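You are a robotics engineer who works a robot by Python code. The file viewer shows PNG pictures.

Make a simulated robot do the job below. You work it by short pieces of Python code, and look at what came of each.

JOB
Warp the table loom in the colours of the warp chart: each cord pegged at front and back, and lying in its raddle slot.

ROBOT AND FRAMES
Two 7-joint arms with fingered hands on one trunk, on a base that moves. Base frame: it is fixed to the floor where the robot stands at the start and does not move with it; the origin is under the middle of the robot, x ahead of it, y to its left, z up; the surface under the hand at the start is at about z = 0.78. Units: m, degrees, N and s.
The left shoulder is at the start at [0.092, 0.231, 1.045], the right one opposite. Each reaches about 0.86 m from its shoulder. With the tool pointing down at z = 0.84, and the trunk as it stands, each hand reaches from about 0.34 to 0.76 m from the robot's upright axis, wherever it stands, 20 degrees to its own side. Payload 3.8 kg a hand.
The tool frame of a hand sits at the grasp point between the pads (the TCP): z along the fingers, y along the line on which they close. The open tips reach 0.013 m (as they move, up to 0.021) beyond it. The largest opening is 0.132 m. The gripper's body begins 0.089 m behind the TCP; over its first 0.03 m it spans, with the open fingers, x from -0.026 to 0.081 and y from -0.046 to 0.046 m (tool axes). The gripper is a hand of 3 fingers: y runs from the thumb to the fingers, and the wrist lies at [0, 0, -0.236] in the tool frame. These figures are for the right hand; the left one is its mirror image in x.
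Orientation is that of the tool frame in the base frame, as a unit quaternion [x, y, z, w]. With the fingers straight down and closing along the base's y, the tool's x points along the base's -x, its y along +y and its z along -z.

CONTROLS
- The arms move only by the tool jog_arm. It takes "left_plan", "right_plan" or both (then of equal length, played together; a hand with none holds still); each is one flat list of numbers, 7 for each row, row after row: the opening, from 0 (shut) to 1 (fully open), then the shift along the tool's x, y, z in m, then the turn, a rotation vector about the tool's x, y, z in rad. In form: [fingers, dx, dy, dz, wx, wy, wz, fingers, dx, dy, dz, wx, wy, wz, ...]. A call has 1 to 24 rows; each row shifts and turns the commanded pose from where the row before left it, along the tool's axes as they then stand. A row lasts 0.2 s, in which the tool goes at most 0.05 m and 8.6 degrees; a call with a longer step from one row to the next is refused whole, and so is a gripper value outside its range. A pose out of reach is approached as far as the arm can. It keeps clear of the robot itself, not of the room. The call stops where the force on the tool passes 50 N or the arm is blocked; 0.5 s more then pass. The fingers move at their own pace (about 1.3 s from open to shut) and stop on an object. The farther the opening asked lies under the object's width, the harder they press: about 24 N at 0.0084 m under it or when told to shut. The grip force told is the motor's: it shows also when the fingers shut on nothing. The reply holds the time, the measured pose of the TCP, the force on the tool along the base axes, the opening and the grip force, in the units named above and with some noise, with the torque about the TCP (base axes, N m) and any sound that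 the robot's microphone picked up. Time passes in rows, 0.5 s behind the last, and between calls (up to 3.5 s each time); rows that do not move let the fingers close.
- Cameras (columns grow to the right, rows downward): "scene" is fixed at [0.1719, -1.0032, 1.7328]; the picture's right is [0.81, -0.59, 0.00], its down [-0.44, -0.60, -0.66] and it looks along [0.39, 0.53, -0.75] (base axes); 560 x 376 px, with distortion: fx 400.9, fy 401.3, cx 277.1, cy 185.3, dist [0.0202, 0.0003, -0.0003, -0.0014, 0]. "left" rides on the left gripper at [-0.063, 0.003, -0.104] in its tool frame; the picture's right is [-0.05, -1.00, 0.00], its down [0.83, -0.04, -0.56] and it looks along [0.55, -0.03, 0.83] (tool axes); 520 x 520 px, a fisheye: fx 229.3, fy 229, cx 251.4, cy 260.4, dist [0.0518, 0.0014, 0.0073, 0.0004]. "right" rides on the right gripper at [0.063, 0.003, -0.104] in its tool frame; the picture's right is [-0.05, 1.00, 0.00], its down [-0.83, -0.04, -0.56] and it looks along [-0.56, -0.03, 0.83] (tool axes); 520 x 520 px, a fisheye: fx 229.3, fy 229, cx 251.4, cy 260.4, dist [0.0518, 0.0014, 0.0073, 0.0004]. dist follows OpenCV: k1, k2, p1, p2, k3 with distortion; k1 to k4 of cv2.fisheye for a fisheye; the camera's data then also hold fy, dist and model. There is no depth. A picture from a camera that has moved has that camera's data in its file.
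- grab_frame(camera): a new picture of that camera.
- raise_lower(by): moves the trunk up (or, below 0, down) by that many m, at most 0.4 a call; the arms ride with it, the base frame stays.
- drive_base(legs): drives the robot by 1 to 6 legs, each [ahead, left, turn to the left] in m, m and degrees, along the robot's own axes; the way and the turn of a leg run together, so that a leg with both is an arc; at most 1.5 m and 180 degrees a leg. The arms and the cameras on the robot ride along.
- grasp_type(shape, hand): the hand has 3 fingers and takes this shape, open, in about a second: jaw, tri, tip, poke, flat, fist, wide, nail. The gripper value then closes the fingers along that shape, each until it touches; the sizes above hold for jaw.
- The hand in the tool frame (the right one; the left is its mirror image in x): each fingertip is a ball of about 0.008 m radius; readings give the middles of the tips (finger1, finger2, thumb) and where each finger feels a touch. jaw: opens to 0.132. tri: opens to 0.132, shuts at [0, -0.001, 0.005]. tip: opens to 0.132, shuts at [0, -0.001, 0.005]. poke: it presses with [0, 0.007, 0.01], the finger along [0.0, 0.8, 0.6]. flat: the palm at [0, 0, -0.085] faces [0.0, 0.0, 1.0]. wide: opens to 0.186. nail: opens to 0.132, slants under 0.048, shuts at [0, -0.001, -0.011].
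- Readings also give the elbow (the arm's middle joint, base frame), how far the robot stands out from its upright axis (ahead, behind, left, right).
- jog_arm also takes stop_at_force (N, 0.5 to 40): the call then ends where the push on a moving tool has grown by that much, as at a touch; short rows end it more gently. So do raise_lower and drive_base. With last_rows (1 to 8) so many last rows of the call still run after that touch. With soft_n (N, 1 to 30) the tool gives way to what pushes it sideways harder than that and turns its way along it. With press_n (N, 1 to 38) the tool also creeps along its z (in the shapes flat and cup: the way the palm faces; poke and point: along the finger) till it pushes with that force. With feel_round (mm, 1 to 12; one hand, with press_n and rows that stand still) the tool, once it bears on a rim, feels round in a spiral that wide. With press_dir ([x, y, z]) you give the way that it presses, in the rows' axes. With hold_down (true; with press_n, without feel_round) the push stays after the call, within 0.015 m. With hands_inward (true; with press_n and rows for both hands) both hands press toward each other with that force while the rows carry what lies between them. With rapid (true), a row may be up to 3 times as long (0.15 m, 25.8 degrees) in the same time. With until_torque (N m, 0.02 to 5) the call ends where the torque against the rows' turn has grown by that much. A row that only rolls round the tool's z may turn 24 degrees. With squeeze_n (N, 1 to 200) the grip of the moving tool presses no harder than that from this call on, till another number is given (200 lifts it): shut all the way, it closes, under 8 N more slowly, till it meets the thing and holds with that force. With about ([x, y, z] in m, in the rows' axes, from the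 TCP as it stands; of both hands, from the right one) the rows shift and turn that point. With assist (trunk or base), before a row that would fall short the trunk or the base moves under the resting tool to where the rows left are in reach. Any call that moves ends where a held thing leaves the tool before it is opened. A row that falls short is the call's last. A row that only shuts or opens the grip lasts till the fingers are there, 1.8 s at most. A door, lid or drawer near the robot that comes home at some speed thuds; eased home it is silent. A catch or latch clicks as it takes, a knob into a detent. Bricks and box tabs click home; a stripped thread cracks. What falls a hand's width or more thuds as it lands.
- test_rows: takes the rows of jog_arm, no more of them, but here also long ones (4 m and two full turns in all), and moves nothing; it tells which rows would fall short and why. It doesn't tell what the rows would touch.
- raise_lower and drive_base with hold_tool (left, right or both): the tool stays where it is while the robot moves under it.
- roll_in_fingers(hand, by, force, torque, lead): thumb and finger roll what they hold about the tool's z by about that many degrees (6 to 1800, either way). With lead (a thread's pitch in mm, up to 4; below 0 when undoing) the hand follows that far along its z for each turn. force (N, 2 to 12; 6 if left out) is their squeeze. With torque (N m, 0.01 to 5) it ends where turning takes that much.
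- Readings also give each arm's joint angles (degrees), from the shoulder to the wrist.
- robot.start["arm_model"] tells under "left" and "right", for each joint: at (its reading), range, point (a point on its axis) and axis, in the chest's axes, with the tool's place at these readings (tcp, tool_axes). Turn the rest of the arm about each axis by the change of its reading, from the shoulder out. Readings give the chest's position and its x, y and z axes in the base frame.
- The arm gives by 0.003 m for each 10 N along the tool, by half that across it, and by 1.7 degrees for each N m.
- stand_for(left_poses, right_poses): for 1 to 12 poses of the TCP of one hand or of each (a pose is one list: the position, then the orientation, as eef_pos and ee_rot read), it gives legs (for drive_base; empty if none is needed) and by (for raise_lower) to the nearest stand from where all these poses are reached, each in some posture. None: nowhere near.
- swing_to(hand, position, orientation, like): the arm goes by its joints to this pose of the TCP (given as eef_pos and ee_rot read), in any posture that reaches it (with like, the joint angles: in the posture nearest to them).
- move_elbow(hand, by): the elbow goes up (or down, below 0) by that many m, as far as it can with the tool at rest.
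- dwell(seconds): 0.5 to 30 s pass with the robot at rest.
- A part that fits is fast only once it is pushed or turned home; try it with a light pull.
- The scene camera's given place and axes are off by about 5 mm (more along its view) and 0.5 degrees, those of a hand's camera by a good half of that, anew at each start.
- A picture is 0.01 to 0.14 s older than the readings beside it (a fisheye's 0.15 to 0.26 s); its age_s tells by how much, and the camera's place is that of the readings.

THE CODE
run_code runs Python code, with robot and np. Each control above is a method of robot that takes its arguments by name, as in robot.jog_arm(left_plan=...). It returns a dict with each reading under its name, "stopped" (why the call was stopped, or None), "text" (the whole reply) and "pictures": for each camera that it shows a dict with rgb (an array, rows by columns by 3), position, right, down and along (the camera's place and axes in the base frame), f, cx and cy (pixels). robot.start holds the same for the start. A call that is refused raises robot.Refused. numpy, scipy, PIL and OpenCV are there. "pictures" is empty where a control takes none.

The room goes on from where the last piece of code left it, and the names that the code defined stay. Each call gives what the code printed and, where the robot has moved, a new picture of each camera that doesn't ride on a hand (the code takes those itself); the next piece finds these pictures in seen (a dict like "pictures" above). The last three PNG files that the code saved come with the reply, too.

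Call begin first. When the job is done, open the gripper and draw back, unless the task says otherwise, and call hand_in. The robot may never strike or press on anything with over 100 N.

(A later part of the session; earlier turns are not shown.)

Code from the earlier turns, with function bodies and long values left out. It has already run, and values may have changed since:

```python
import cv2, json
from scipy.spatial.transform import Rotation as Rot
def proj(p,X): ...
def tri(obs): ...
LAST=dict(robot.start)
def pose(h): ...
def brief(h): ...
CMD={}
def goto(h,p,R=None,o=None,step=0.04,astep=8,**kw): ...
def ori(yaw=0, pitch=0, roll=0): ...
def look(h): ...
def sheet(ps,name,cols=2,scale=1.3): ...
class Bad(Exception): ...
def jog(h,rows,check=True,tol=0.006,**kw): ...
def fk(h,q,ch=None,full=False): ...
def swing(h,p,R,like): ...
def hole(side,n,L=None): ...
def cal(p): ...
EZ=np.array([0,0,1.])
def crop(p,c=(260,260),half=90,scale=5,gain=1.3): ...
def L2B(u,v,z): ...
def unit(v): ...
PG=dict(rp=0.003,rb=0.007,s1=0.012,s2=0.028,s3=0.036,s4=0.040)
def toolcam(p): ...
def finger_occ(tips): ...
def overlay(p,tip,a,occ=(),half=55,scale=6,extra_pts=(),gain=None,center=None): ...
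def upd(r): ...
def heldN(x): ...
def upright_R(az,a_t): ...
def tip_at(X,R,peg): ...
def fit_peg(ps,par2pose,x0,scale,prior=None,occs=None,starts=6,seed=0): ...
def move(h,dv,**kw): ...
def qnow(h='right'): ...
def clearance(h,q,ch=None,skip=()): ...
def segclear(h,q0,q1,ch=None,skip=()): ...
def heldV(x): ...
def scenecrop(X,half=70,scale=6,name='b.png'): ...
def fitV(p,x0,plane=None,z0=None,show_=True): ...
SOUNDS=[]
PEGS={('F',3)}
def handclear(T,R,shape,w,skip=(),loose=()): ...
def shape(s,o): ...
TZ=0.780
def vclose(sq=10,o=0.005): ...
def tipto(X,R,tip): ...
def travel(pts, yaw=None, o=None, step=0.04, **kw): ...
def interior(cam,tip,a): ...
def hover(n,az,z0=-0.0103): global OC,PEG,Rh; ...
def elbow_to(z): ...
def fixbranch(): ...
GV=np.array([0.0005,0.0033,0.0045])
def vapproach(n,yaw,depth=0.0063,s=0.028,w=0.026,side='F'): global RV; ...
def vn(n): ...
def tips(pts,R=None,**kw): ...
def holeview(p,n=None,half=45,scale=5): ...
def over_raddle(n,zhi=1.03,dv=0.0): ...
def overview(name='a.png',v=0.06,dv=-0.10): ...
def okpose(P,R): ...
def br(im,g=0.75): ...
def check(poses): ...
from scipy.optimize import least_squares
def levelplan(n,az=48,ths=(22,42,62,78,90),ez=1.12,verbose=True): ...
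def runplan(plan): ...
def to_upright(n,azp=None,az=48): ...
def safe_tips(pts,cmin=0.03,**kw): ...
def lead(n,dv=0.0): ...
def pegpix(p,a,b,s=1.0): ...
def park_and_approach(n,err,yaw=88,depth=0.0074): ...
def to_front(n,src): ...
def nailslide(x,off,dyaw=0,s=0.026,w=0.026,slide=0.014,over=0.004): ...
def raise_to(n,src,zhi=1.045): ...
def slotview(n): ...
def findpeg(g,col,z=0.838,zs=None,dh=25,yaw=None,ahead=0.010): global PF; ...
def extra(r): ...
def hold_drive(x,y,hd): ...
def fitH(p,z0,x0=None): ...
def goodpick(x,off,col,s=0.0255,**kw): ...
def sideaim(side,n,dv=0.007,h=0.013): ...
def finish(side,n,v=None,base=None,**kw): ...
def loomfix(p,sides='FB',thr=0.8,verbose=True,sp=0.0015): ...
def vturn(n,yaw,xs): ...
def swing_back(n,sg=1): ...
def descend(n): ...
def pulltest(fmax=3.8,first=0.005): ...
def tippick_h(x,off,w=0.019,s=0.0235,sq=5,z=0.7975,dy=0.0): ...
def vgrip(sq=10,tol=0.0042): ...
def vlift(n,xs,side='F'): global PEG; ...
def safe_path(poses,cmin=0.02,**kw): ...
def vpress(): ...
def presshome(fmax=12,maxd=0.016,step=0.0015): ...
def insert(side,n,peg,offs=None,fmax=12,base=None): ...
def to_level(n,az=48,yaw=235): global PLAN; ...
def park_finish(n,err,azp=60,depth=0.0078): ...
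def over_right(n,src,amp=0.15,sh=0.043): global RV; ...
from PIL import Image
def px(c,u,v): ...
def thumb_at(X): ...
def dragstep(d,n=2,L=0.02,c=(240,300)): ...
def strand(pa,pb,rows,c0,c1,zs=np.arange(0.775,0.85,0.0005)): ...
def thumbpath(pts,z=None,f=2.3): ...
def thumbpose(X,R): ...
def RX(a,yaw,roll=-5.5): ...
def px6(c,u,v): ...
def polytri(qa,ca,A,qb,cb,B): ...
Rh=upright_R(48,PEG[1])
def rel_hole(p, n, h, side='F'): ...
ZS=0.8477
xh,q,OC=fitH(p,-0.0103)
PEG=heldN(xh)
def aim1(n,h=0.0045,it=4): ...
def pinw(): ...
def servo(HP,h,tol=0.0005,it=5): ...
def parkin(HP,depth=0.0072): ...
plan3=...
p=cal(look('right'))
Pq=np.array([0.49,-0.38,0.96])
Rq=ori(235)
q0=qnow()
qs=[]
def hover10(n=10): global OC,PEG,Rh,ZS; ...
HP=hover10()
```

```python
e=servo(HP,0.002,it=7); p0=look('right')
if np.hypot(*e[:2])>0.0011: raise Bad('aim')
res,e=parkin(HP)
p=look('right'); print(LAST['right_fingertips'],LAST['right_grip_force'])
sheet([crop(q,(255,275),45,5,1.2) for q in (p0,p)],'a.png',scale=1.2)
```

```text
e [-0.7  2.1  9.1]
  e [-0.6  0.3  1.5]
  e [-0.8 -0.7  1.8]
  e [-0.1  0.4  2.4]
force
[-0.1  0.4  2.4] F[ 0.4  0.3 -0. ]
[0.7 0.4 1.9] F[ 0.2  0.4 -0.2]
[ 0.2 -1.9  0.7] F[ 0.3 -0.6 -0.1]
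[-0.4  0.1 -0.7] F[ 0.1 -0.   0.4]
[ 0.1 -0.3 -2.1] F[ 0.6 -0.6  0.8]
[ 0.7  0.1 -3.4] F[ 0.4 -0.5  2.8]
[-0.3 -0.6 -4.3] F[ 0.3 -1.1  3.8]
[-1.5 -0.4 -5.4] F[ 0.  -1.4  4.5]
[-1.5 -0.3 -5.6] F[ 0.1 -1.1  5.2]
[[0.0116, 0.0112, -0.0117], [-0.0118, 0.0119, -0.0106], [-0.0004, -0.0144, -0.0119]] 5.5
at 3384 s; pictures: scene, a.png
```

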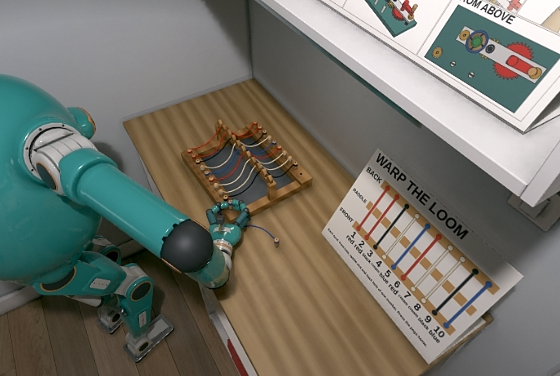

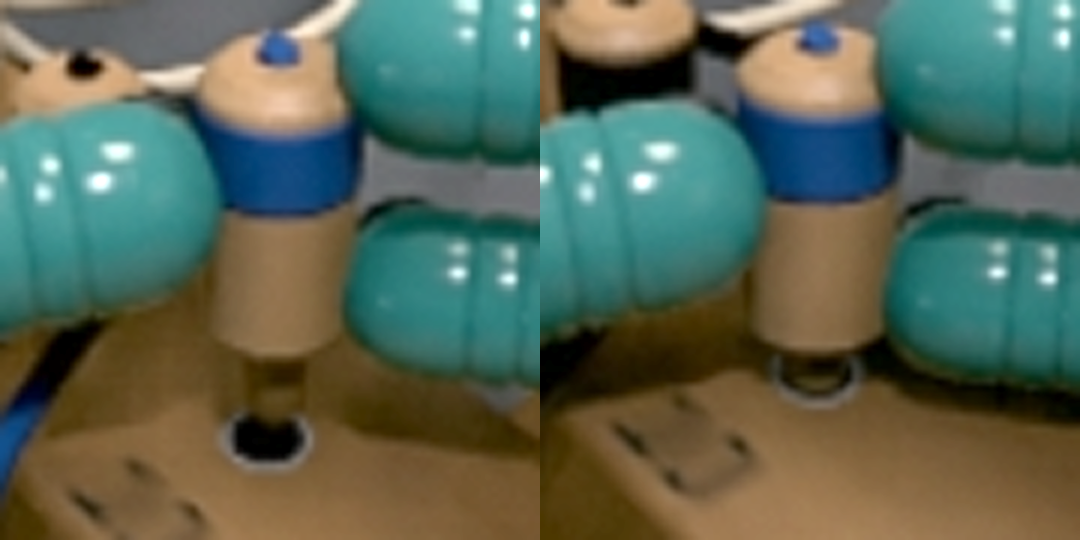

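```python
for k in range(6):
    e=pinw()-HP; F=np.array(LAST['right_mean force']); print((e*1000).round(1),F)
    if -e[2]>0.0072 or F[2]>6.0: break
    lat=0.0006*F[:2] if np.hypot(*F[:2])>0.5 else np.zeros(2)
    move('right',[lat[0],lat[1],-0.0007 if F[2]<4.6 else 0.0],tol=0.01)
p=look('right'); print(LAST['right_fingertips'],LAST['right_grip_force'],SOUNDS[-2:])
sheet([crop(q,(255,275),45,5,1.2) for q in (p0,p)],'a.png',scale=1.2)
```

```text
[-1.4 -0.3 -5.7] [-0.29 -1.11  5.01]
[-1.4 -0.3 -5.7] [-0.17 -1.29  5.77]
[-0.2 -0.2 -5.1] [ 0.   -0.19  4.95]
[-0.2 -0.4 -5.1] [-0.25 -0.62  5.31]
[-0.2 -0.4 -5.2] [-0.4  -0.24  4.6 ]
[-0.6 -0.6 -5. ] [-0.56 -0.08  4.39]
[[0.0116, 0.0112, -0.0117], [-0.0117, 0.0114, -0.0113], [-0.0004, -0.0144, -0.0119]] 5.8 ['heard: snap', 'heard: snap']
at 3390 s; pictures: scene, a.png
```

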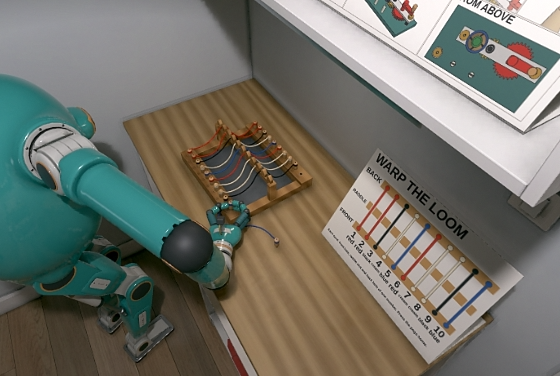

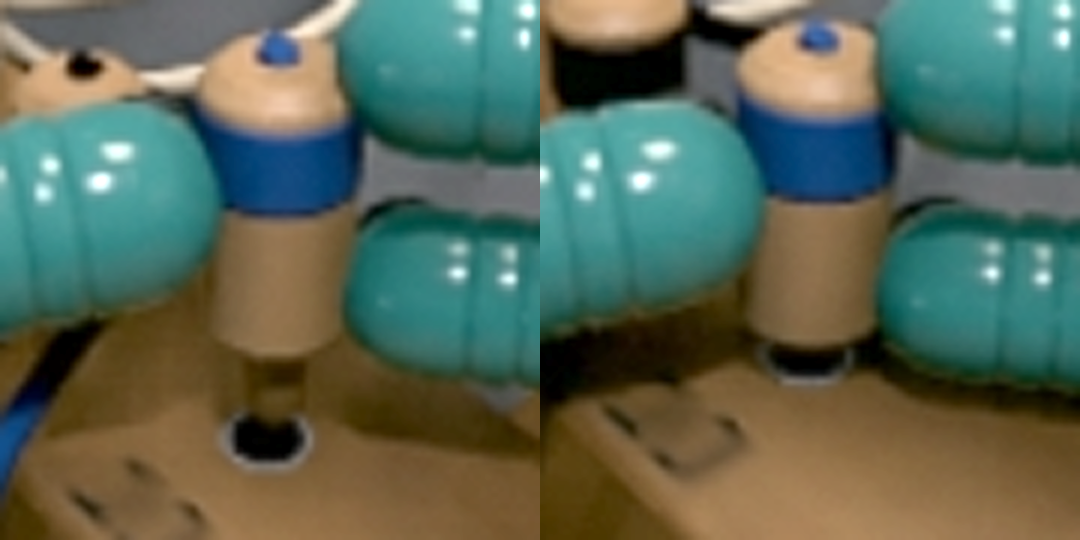

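```python
move('right',[0,0,0.001],tol=0.01); jog('right',[[0.16,0,0,0,0,0,0]]*3)
move('right',[0,0,0.04],step=0.012); p3=look('right'); ims=[cv2.resize(br(crop(p3,(255,300),120,1,1.0)),(550,550),interpolation=cv2.INTER_CUBIC)]
PEGS.add(('F',10)); to_upright(10,56); fixbranch()
shape('tip',0.3)
for pos,yaw in (([0.487,-0.335,0.895],150),([0.48,-0.32,0.895],88)):
    travel(pos,yaw); q=cal(look('right')); ims.append(br(crop(q,proj(q,hole('F',10)+[0,0,0.015]),55,5,1.0),0.6))
sheet(ims,'a.png',cols=3,scale=1.0); scenecrop([0.51,-0.41,0.82],55,7)
```

```text
right p [ 0.4874 -0.3362  0.8838] z [ 0.002 -0.004 -1.   ] y [ 0.818 -0.575  0.004] F [-0.4, -0.2, -0.5] w 0.0212 g 0.1 q [16.1, 100.4, -10.0, 129.5, -89.3, 75.8, -86.7] elb [0.3054, -0.5649, 1.19]
fixing [ 16.1 100.4 -10.  129.5 -89.3  75.8 -86.7]
[ 58. 121. -47. 131. -70.  72. -98.] (0.103, 'raddle/knuckle')
right p [ 0.4795 -0.3599  0.9707] z [-0.003  0.005 -1.   ] y [ 0.821 -0.571 -0.005] F [0.1, -0.2, 0.5] w 0.0212 g 0.0 q [52.9, 122.0, -43.4, 130.6, -69.5, 69.7, -99.3] elb [0.2622, -0.5454, 1.2976]
at 3415 s; pictures: scene, a.png, b.png
```

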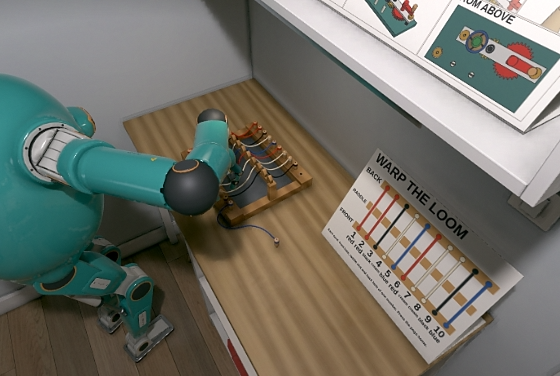

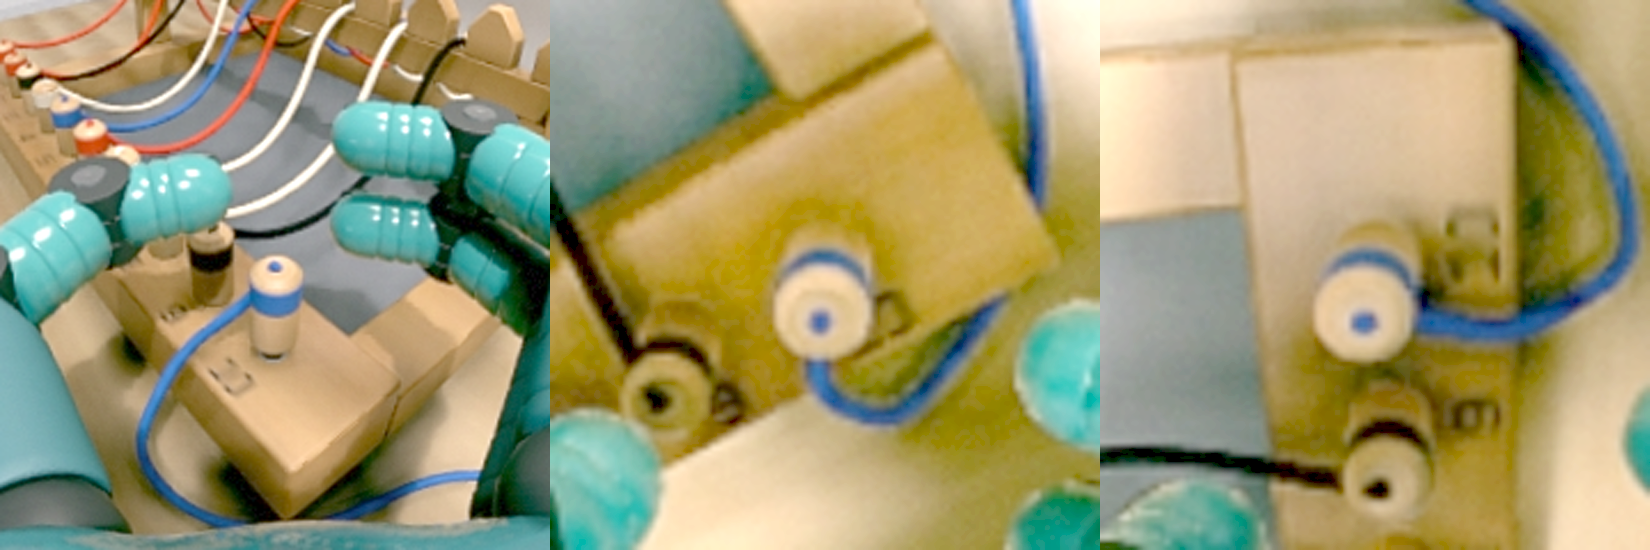

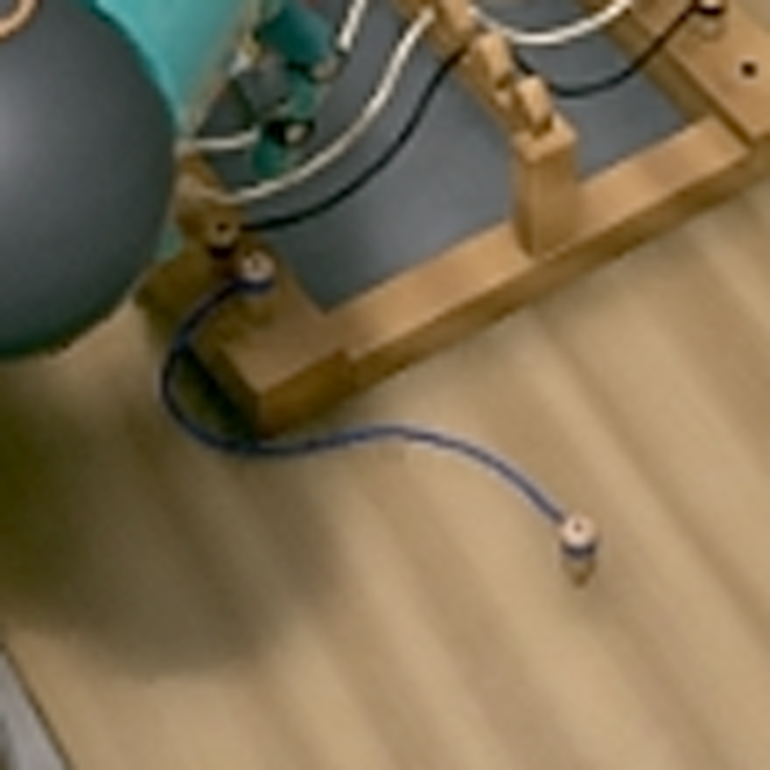

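```python
S=[]
travel([0.50,-0.42,0.91],88)
for pos,yaw in (([0.53,-0.485,0.875],88),([0.535,-0.495,0.875],170)):
    travel(pos,yaw); print(clearance('right',qnow())); S.append(cal(look('right')))
CS=[proj(q,[0.53,-0.50,0.80]) for q in S]; print(CS)
sheet([br(crop(q,c,75,6,1.0),0.7) for q,c in zip(S,CS)],'a.png',scale=1.0)
```

```text
(0.083, 'table/tip')
(0.078, 'raddle/knuckle')
[array([253.4144, 182.2229]), array([260.7628, 208.2992])]
at 3421 s; pictures: scene, a.png
```

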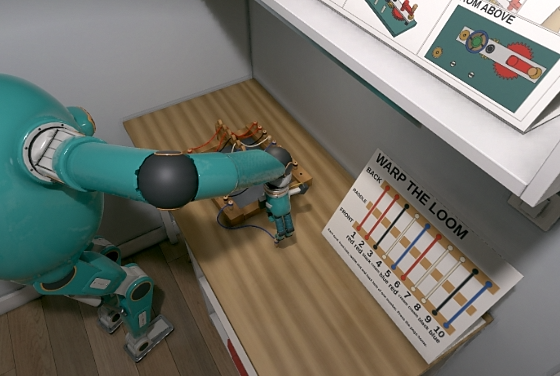

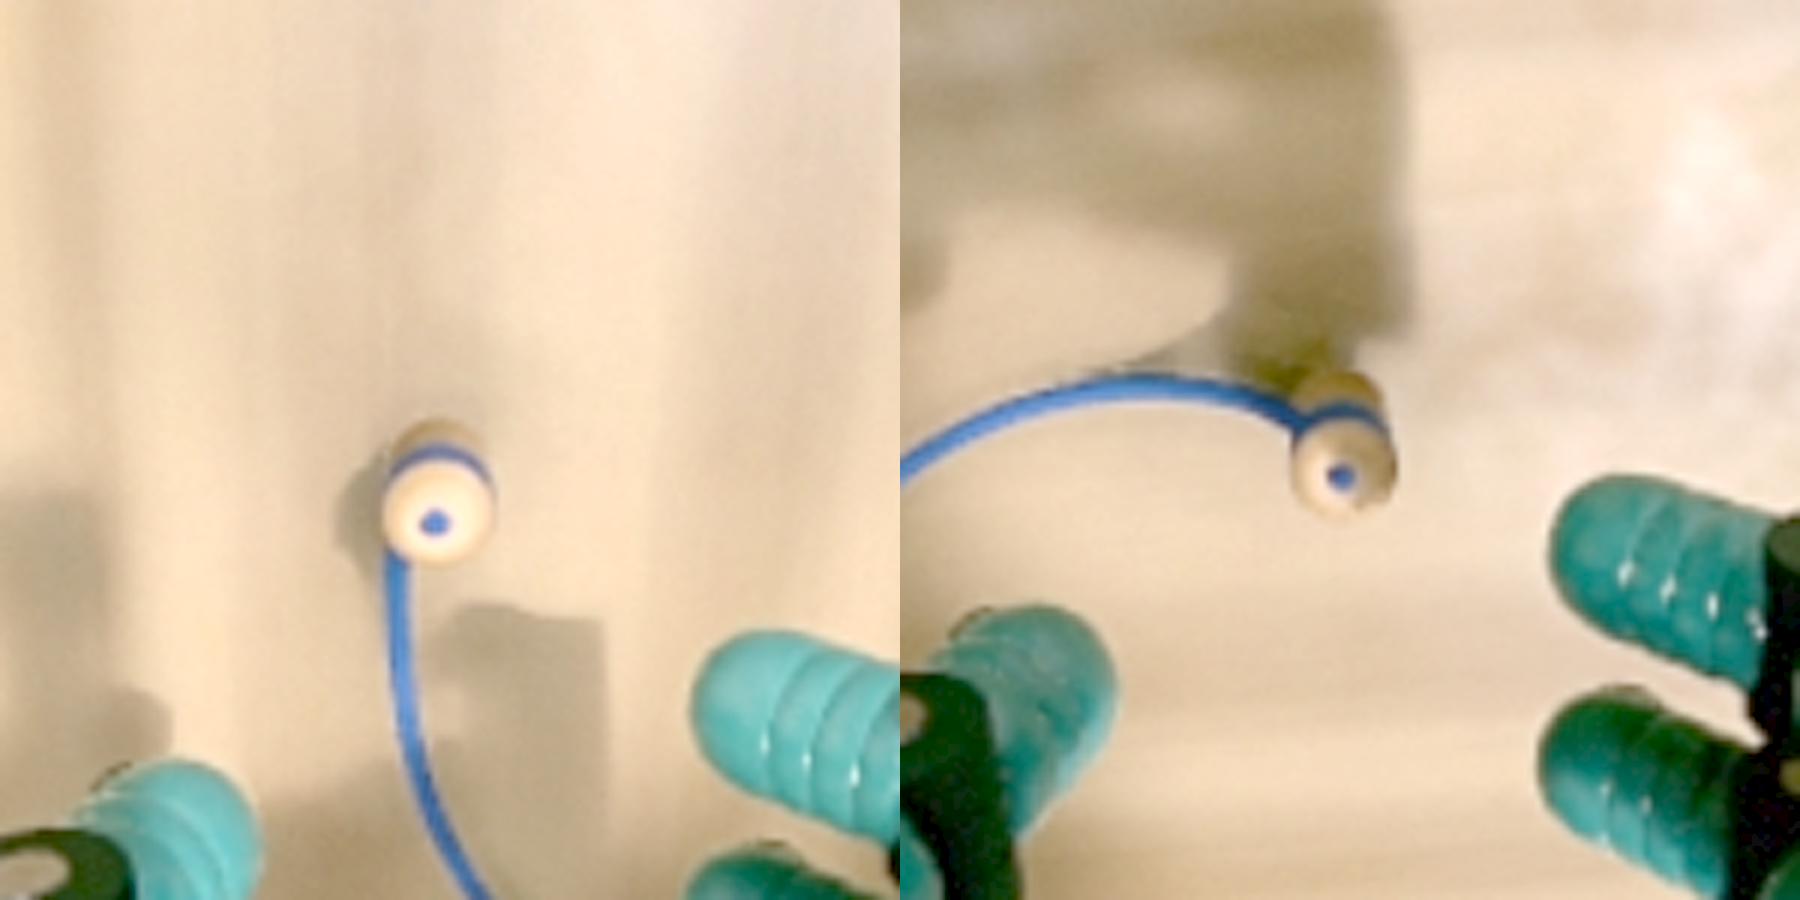

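```python
top,e=tri([(S[0],*px6(CS[0],434,522)),(S[1],*px6(CS[1],440,475))]); print(top,e)
def stand_t(x):
    a=unit([np.tan(np.radians(x[3])),np.tan(np.radians(x[4])),-1]); return np.array([x[0],x[1],x[2]])+0.028*a,a
x0=[top[0],top[1],top[2]-0.013,0,0]
xst,sc=fit_peg(S,stand_t,x0,[0.0006,0.0006,0.001,2,2],starts=8); print(xst,sc,stand_t(xst))
for q in S:
    x1,sc=fit_peg([q],stand_t,xst,[0.0006,0.0006,0.0003,2,2],prior=lambda x:0.05*((x[2]-xst[2])/0.0005)**2); print(x1.round(4),sc)
sheet([overlay(q,*stand_t(xst),half=25,scale=9) for q in S],'a.png',scale=1.0)
```

```text
[ 0.5336 -0.497   0.8173] [array([-0.9, -1.3]), array([-1.1,  1.1])]
[ 0.5327 -0.4986  0.8038 -0.426   6.2981] 1.3109132751449477 (array([ 0.5325, -0.4955,  0.776 ]), array([-0.0074,  0.1097, -0.9939]))
[ 0.5328 -0.4982  0.8038  0.3976 10.3644] 1.2774034121175202
[ 0.5329 -0.4983  0.8038 -0.8652  2.7841] 1.4361251954732235
at 3421 s; pictures: a.png
```

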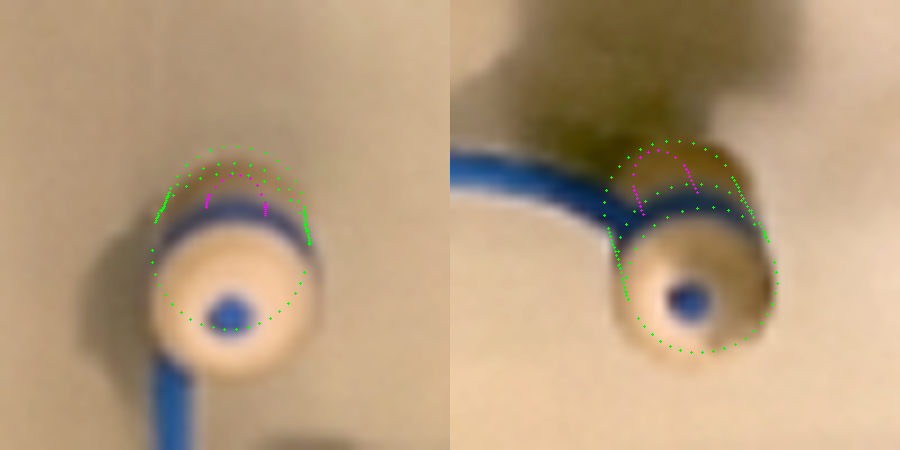

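```python
RV=ori(88); G=np.array([0.5336,-0.497,TZ+0.028])
travel(G-RV.apply(GV)+[0,0,0.055],88); shape('tip',0.026/0.132)
def fitstand(G):
    p=look('right'); pc=cal(p); t_,R_=p['tcp']; oc=[(t_+R_.apply(c_),r_) for c_,r_ in finger_occ(p['tips'])]
    x,sc_=fit_peg([pc],stand_t,[G[0],G[1],TZ+0.028,0,0],[0.0008,0.0008,0.0003,1,1],occs=[oc],starts=8,prior=lambda x:0.02*(x[3]**2+x[4]**2)/4+0.05*((x[2]-TZ-0.028)/0.001)**2)
    e=R_.inv().apply(x[:3]-t_)-GV; print(x.round(4),'score %.2f'%sc_,'in tool',(e*1000).round(1))
    return x,overlay(pc,*stand_t(x),oc,half=40,scale=6),p
goto('right',G-RV.apply(GV)+[0,0,0.022],RV,step=0.01)
x1,im1,p=fitstand(G)
sheet([im1,cv2.resize(br(crop(p,(260,250),60,3,1.0)),(480,480))],'a.png',scale=1.2)
```

```text
[ 0.5325 -0.4976  0.808   0.0343 -0.4728] score 1.32 in tool [-0.4  0.6 21. ]
at 3426 s; pictures: scene, a.png
```

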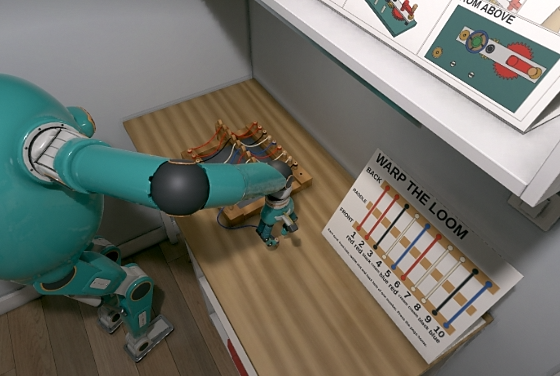

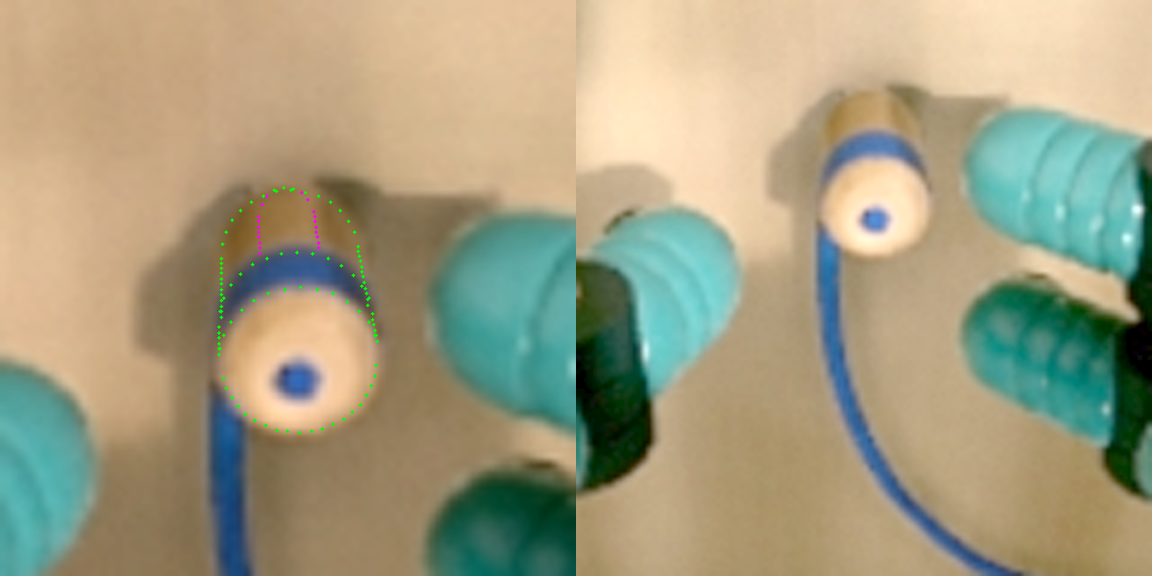

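```python
G=x1[:3].copy(); RV=ori(80)
dcp=CMD['right'][0]-p['tcp'][0]
goto('right',G-RV.apply(GV)+0.5*dcp+[0,0,0.010],RV,step=0.005,astep=4)
goto('right',G-RV.apply(GV)+0.5*dcp,RV,step=0.004,stop_at_force=2)
x2,im2,p=fitstand(G)
e=x2[:3]-(p['tcp'][0]+p['tcp'][1].apply(GV))
if np.abs(e).max()>0.0007:
    move('right',0.8*e); x2,im2,p=fitstand(x2[:3])
sheet([im2,cv2.resize(br(crop(p,(260,250),60,3,1.0)),(480,480))],'a.png',scale=1.2)
```

```text
[ 0.5327 -0.4965  0.8082 -0.4993 -1.3265] score 1.36 in tool [-0.3 -0.3  0.7]
[ 0.5328 -0.4965  0.8081 -0.6154 -1.2718] score 1.35 in tool [-0.3 -0.3  1. ]
at 3430 s; pictures: scene, a.png
```

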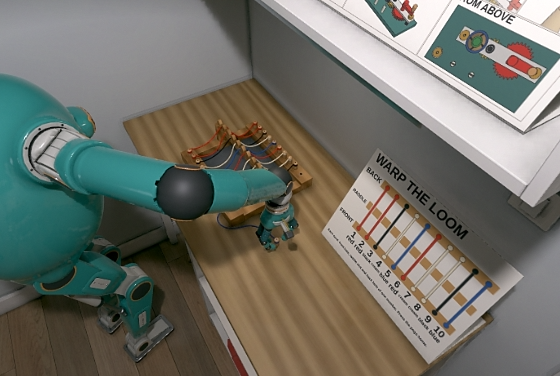

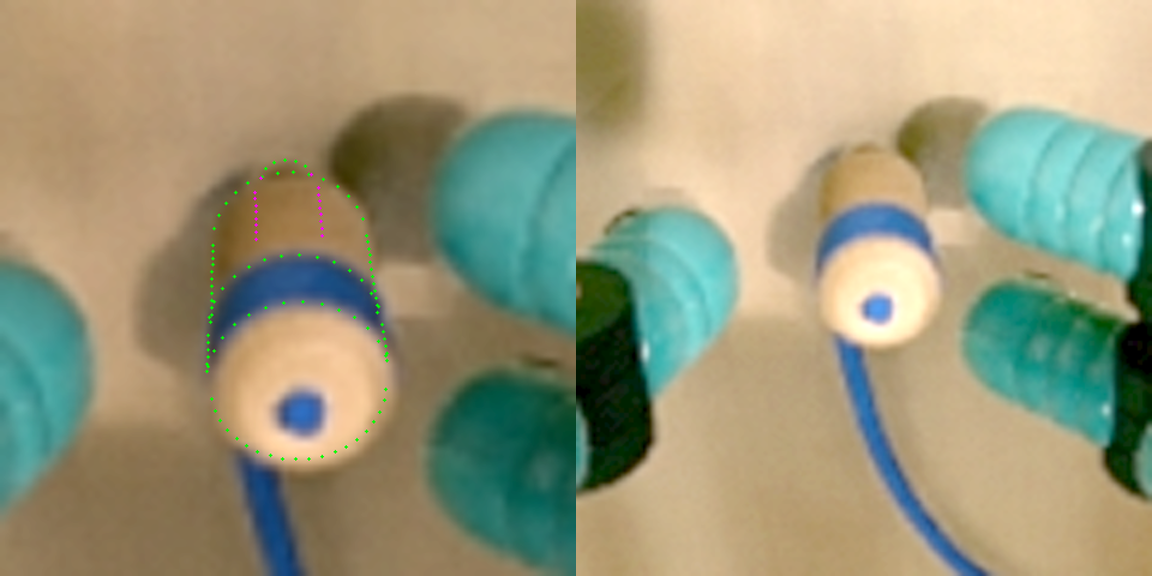

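```python
tipW=np.r_[x2[:2],TZ]
pA=vclose(5,0.005); pB=vclose(10,0.003)
tipH=pB['tcp'][1].inv().apply(tipW-pB['tcp'][0]); print('tip by table',(tipH*1000).round(1))
xv,q,oc=fitV(pB,[0.0005,0.002,tipH[2]-0.028,0,0])
sheet([cv2.resize(br(crop(pA,(260,250),50,3,1.0)),(500,500)),overlay(q,*heldV(xv),oc,half=42,scale=6)],'a.png',scale=1.2)
```

```text
[[0.0111, 0.0139, 0.006], [-0.0125, 0.0068, 0.0045], [-0.0008, -0.0102, 0.0043]] [[0.0073, 0.009, 0.0048], [-0.0051, 0.0058, 0.005], [0.0012, -0.0014, 0.0044]] 4.1 0.0031 [-0.17, -0.37, 1.21]
[[0.0124, 0.0131, 0.0049], [-0.0115, 0.0042, 0.004], [0.0003, -0.0082, 0.0027]] [[0.0069, 0.0082, 0.0043], [-0.0041, 0.0056, 0.0037], [0.0012, -0.0017, 0.0047]] 7.1 0.003 [0.04, 0.26, 0.17]
tip by table [-1.   2.8 33.1]
V in hand [-0.1  6.   1.6] [-27.5   1.1] tip [-13.    6.5  26.4] score 1.64
at 3434 s; pictures: scene, a.png
```

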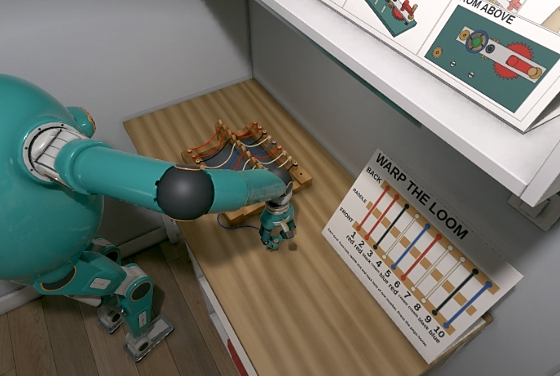

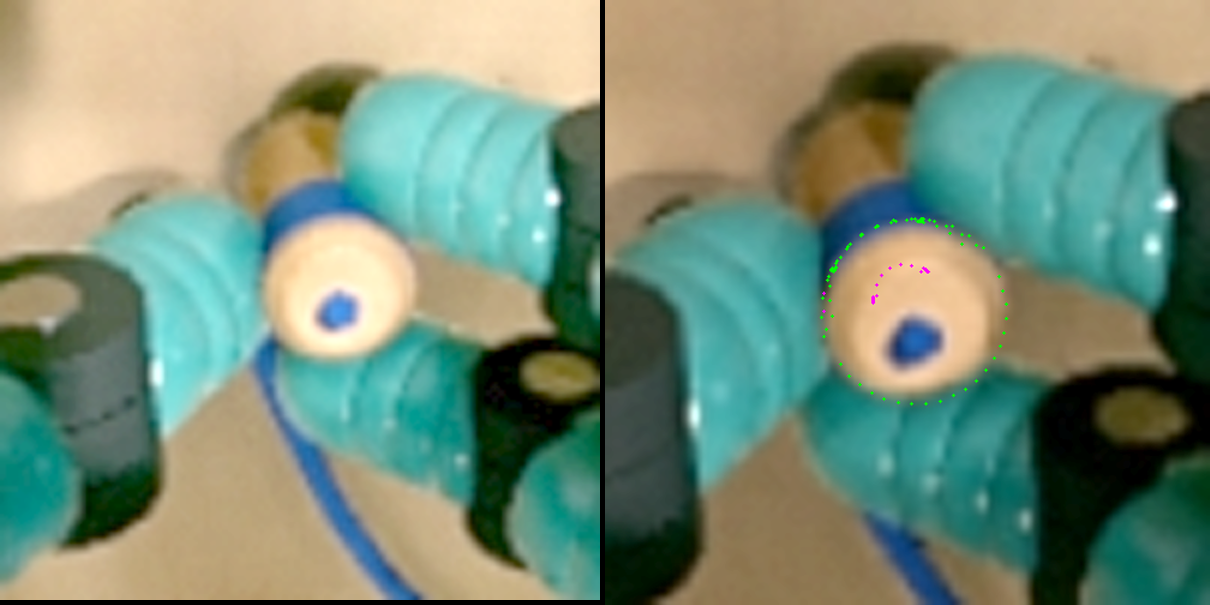

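```python
q=toolcam(pB); oc=[(c,r_-0.0003) for c,r_ in finger_occ(pB['tips'])]
print(PG)
res=[]
for tx in (-8,-4,0,4):
    x0=np.array([0.0015,0.004,0.005,tx,-3.])
    x_,s_=fit_peg([q],heldV,x0,[0.0005,0.0005,0.0003,1.5,1.5],occs=[oc],starts=4,prior=lambda x:0.05*((x[2]-0.005)/0.0007)**2+0.03*(((x[0]-0.0015)/0.001)**2+((x[1]-0.0043)/0.001)**2)+0.002*((x[3]/8)**2+(x[4]/8)**2))
    print((x_[:3]*1000).round(1),x_[3:].round(1),(heldV(x_)[0]*1000).round(1),round(s_,3)); res.append((s_,x_))
xv=max(res,key=lambda r:r[0])[1]
qb=dict(q); qb['rgb']=br(q['rgb'],0.8)
# dot on top
def dotpos(p,col='blue',c=(262,262),h=14):
    im=p['rgb'][c[1]-h:c[1]+h,c[0]-h:c[0]+h].astype(float); return im
sheet([overlay(qb,*heldV(xv),oc,half=30,scale=10),cv2.resize(br(crop(pB,(256,246),30,10,1.0),0.8),(600,600))],'a.png',scale=1.0)
```

```text
{'rp': 0.0029, 'rb': 0.0067, 's1': np.float64(0.011409127610023957), 's2': np.float64(0.02660558273352997), 's3': np.float64(0.03391934328972171), 's4': 0.0375}
[1.5 5.1 4.9] [-0.1 -3.5] [ 1.4  3.4 32.9] 1.434
[1.4 5.1 4.9] [ 0.  -3.1] [ 1.4  3.6 32.9] 1.448
[1.4 5.1 4.9] [-0. -3.] [ 1.4  3.7 32.9] 1.441
[1.7 4.7 5. ] [ 5.3 -7.3] [ 4.3  1.1 32.7] 1.377
at 3434 s; pictures: a.png
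```

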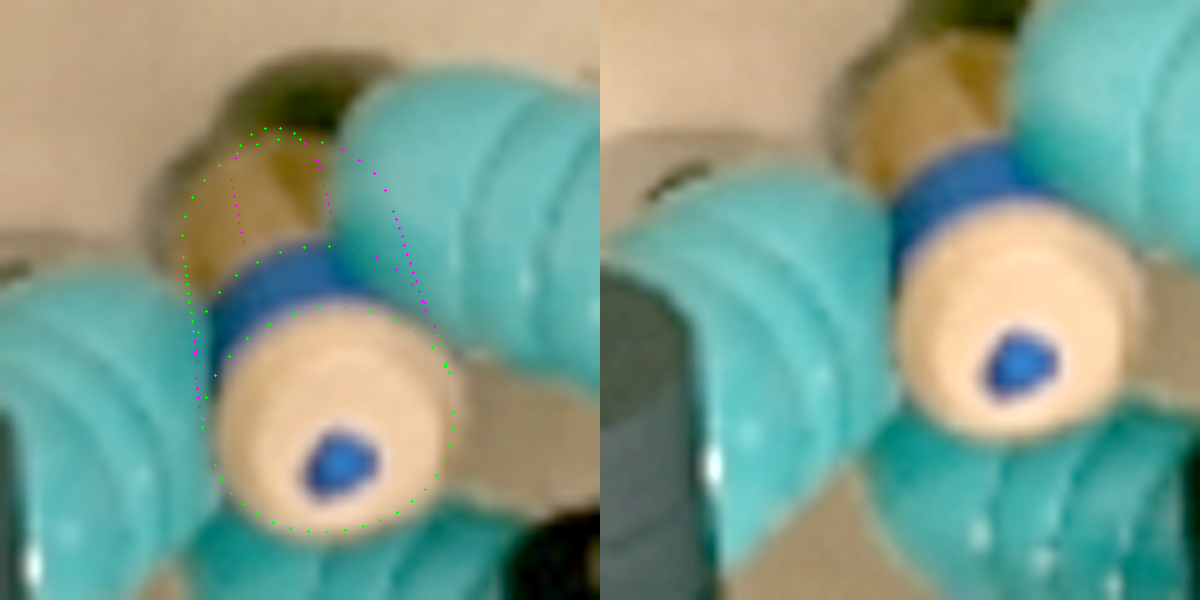

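```python
PEG=(np.array([0.0003,0.0031,0.033]),np.array([0,0,1.0]))
move('right',[0,0,0.02],step=0.005); print(LAST['right_fingertips'],LAST.get('right_touch'),LAST['right_grip_force'])
RV=ori(88); v=vn(10); ims=[]
for X in [L2B(0.0,v-0.13,0.87),L2B(-0.04,v-0.10,0.95),L2B(-0.02,v-0.125,1.03)]:
    safe_tips([X],step=0.010,cmin=0.025,stop_at_force=1.8)
    p=cal(look('right')); c=proj(p,hole('F',10)+[0,-0.04,0.03]); ims.append(br(crop(p,np.clip(c,100,420),100,3,1.0),0.6)); print(pose('right')[0],LAST['right_mean force'],LAST['right_grip_force'],LAST['right_fingertips'],clearance('right',qnow()))
    if np.linalg.norm(pose('right')[0]-tipto(X,RV,PEG[0]))>0.006: break
sheet(ims,'a.png',cols=3,scale=1.0); scenecrop([0.48,-0.40,0.93],70,6)
```

```text
[[0.0124, 0.0131, 0.0049], [-0.0115, 0.0042, 0.004], [0.0003, -0.0082, 0.0027]] [[0.0074, 0.0094, 0.0049], [-0.0048, 0.0052, 0.0039], [0.0013, -0.0018, 0.0039]] 7.0
[ 0.4832 -0.465   0.9047] [-0.17, -0.14, -0.03] 6.3 [[0.0124, 0.0131, 0.0049], [-0.0115, 0.0042, 0.004], [0.0003, -0.0082, 0.0027]] (0.109, 'raddle/knuckle')
[ 0.4444 -0.4313  0.9862] [-0.1, 0.16, 0.11] 7.5 [[0.0124, 0.0131, 0.0049], [-0.0115, 0.0042, 0.004], [0.0003, -0.0082, 0.0027]] (0.091, 'shelf/fore')
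[ 0.4646 -0.4583  1.0649] [-0.01, -0.68, -0.09] 6.9 [[0.0124, 0.0131, 0.0049], [-0.0115, 0.0042, 0.004], [0.0003, -0.0082, 0.0027]] (0.038, 'shelf/fore')
at 3450 s; pictures: scene, a.png, b.png
```

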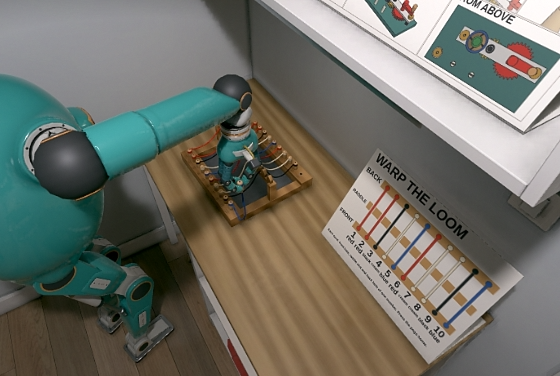

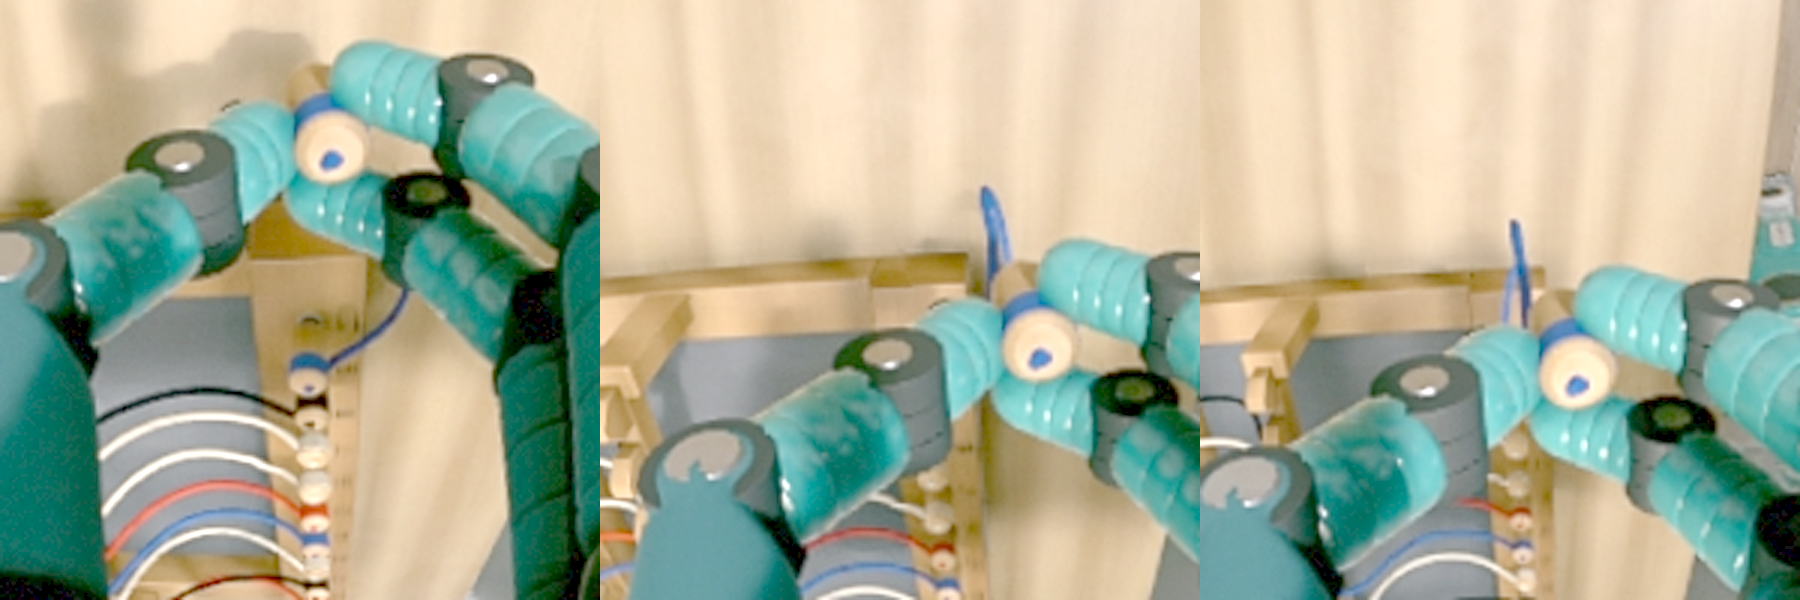

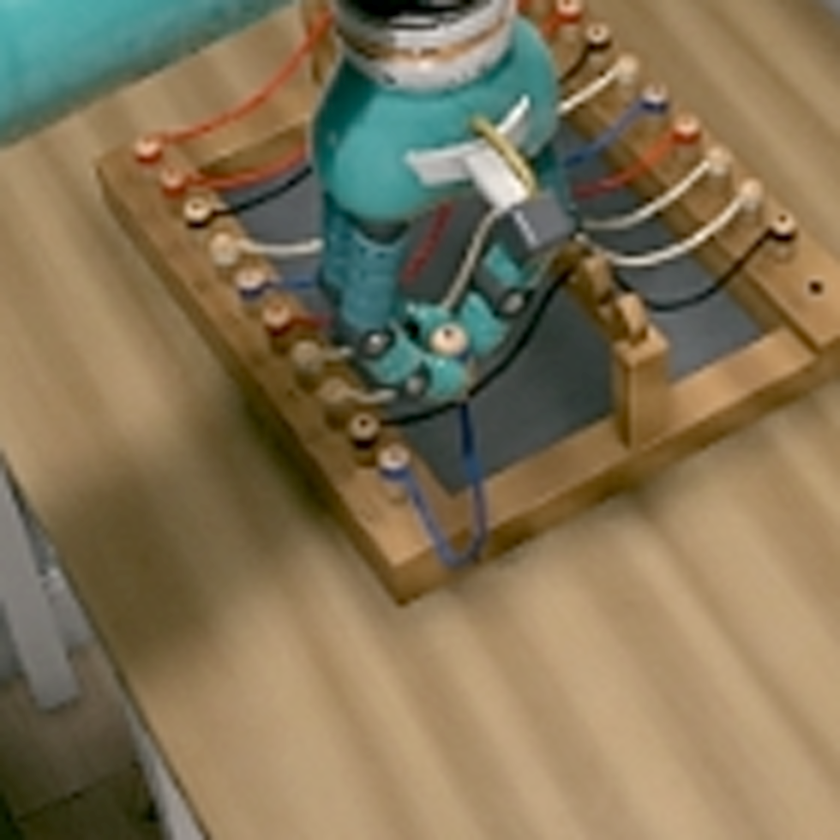

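```python
safe_tips([L2B(0.04,v-0.115,1.038),L2B(0.09,v-0.06,1.04),L2B(0.13,v-0.01,1.035)],step=0.012,cmin=0.025)
safe_tips([L2B(0.168,v,1.022)],step=0.010,cmin=0.025)
im0=slotview(10)
safe_tips([L2B(0.195,v,0.995)],step=0.010,cmin=0.025)
sheet([im0,slotview(10)],'a.png',scale=1.0); scenecrop([0.6,-0.33,0.88],55,7)
```

```text
[[0.0124, 0.0131, 0.0049], [-0.0115, 0.0042, 0.004], [0.0003, -0.0082, 0.0027]] 7.1 [0.25, 0.3, -0.05] (0.055, 'shelf/fore')
[[0.0124, 0.0131, 0.0049], [-0.0115, 0.0042, 0.004], [0.0003, -0.0082, 0.0027]] 7.2 [-0.14, -0.1, -0.16] (0.082, 'shelf/fore')
at 3458 s; pictures: scene, a.png, b.png
```

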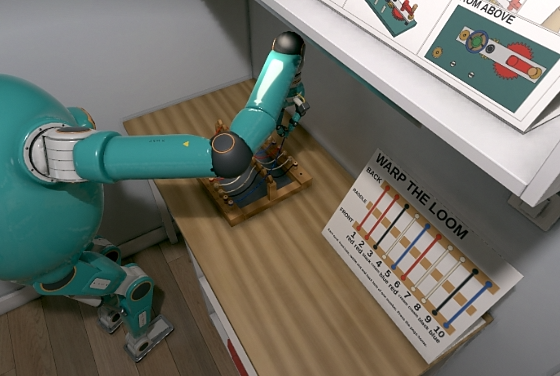

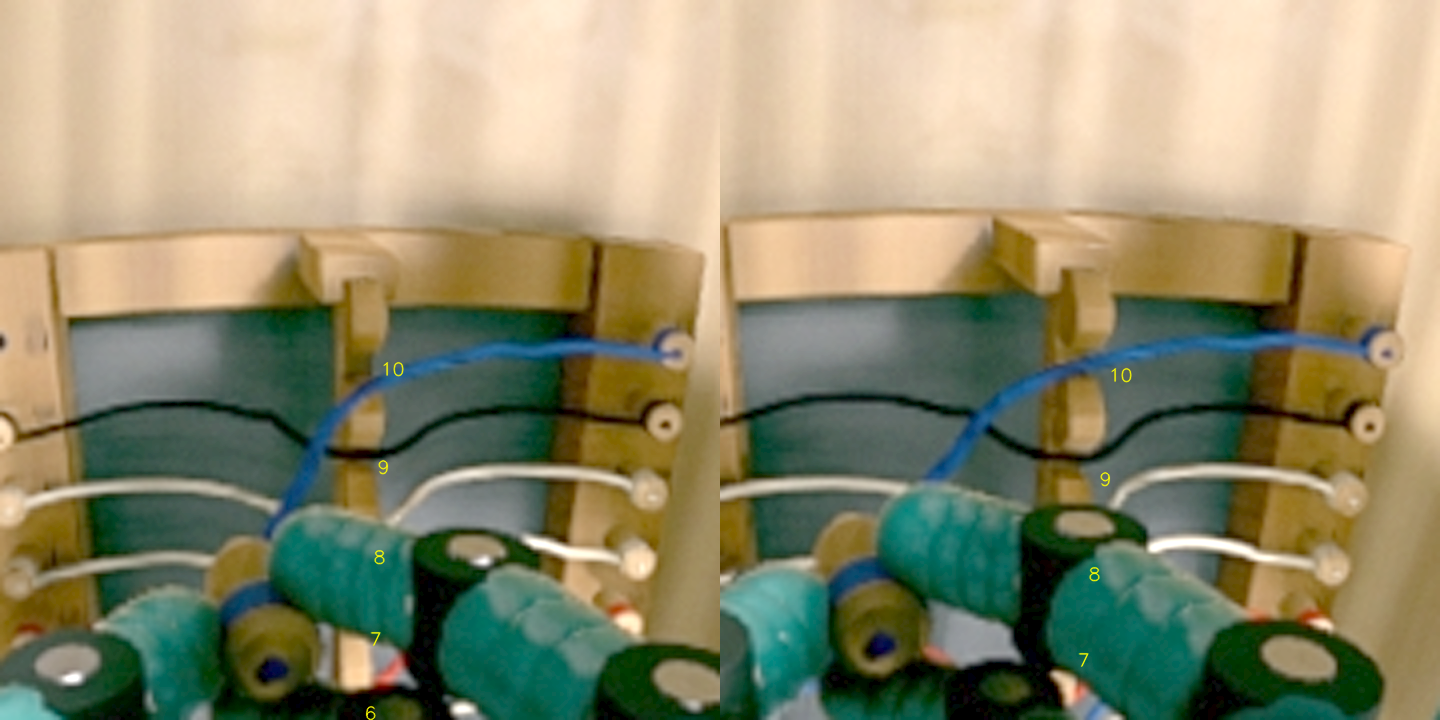

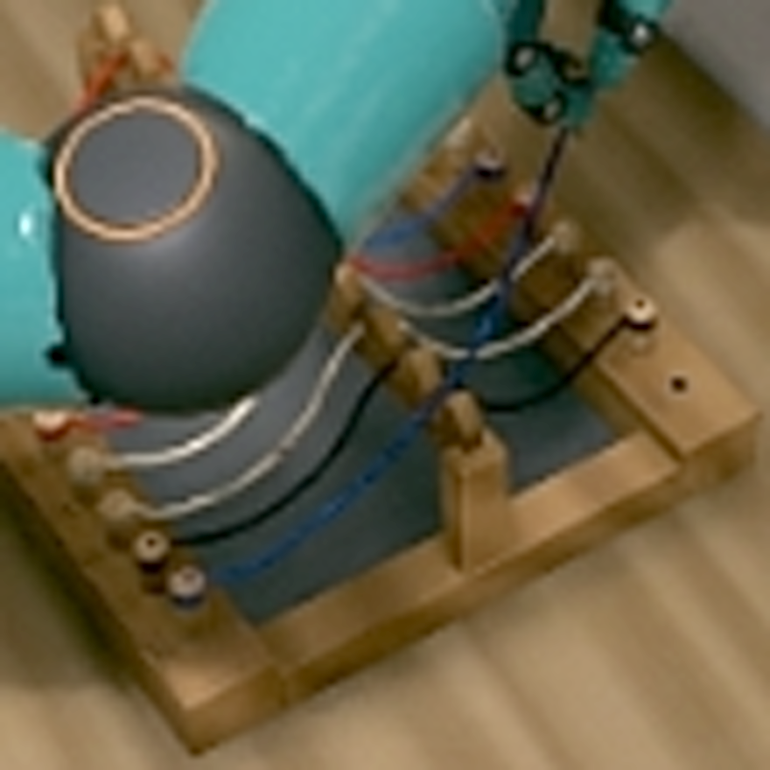

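```python
safe_tips([L2B(0.23,v,0.955)],step=0.010,cmin=0.025)
im0=slotview(10)
base=descend(10)
p=look('right'); tw=p['tcp'][0]+p['tcp'][1].apply(PEG[0]); e=rel_hole(p,10,tw[2]-hole('B',10)[2],'B'); print(None if e is None else ((e*1000).round(1),(tw-e).round(4),hole('B',10)))
q=toolcam(p); oc=[(c,r_-0.0003) for c,r_ in finger_occ(p['tips'])]
x_,s_=fit_peg([q],heldV,[0.0015,0.005,0.005,-2,-3],[0.0005,0.0005,0.0003,1.5,1.5],occs=[oc],starts=8,prior=lambda x:0.05*((x[2]-0.005)/0.0007)**2+0.03*(((x[0]-0.0015)/0.001)**2+((x[1]-0.0043)/0.001)**2)+0.002*((x[3]/8)**2+(x[4]/8)**2))
print((x_[:3]*1000).round(1),x_[3:].round(1),(heldV(x_)[0]*1000).round(1),round(s_,3))
sheet([im0,overlay(q,*heldV(x_),oc,half=40,scale=9)],'b.png',scale=1.0)
```

```text
[[0.0124, 0.0131, 0.0049], [-0.0115, 0.0042, 0.004], [0.0003, -0.0082, 0.0027]] 6.8 [0.0, -0.03, -0.55] (0.1, 'bwall/knuckle')
tip-hole mm [-0.9  7.3 14.4] axis [-0. -0. -1.] ['B10']
tip-hole mm [-0.9  7.1 14.4] axis [ 0.001  0.001 -1.   ] ['B10']
[[0.0124, 0.0131, 0.0049], [-0.0115, 0.0042, 0.004], [0.0003, -0.0082, 0.0027]] [[0.0076, 0.0094, 0.0054], [-0.0046, 0.0049, 0.0039], [0.0008, -0.0015, 0.0038]] 7.4 [0.23, -0.1, 0.18]
(array([-1. ,  7. , 14.6]), array([ 0.7383, -0.3469,  0.8211]), array([ 0.7371, -0.3475,  0.8211]))
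[1.3 5.6 4.9] [-2.4 -3.9] [ 0.1  3.7 32.8] 1.483
at 3466 s; pictures: scene, a.png, b.png
```

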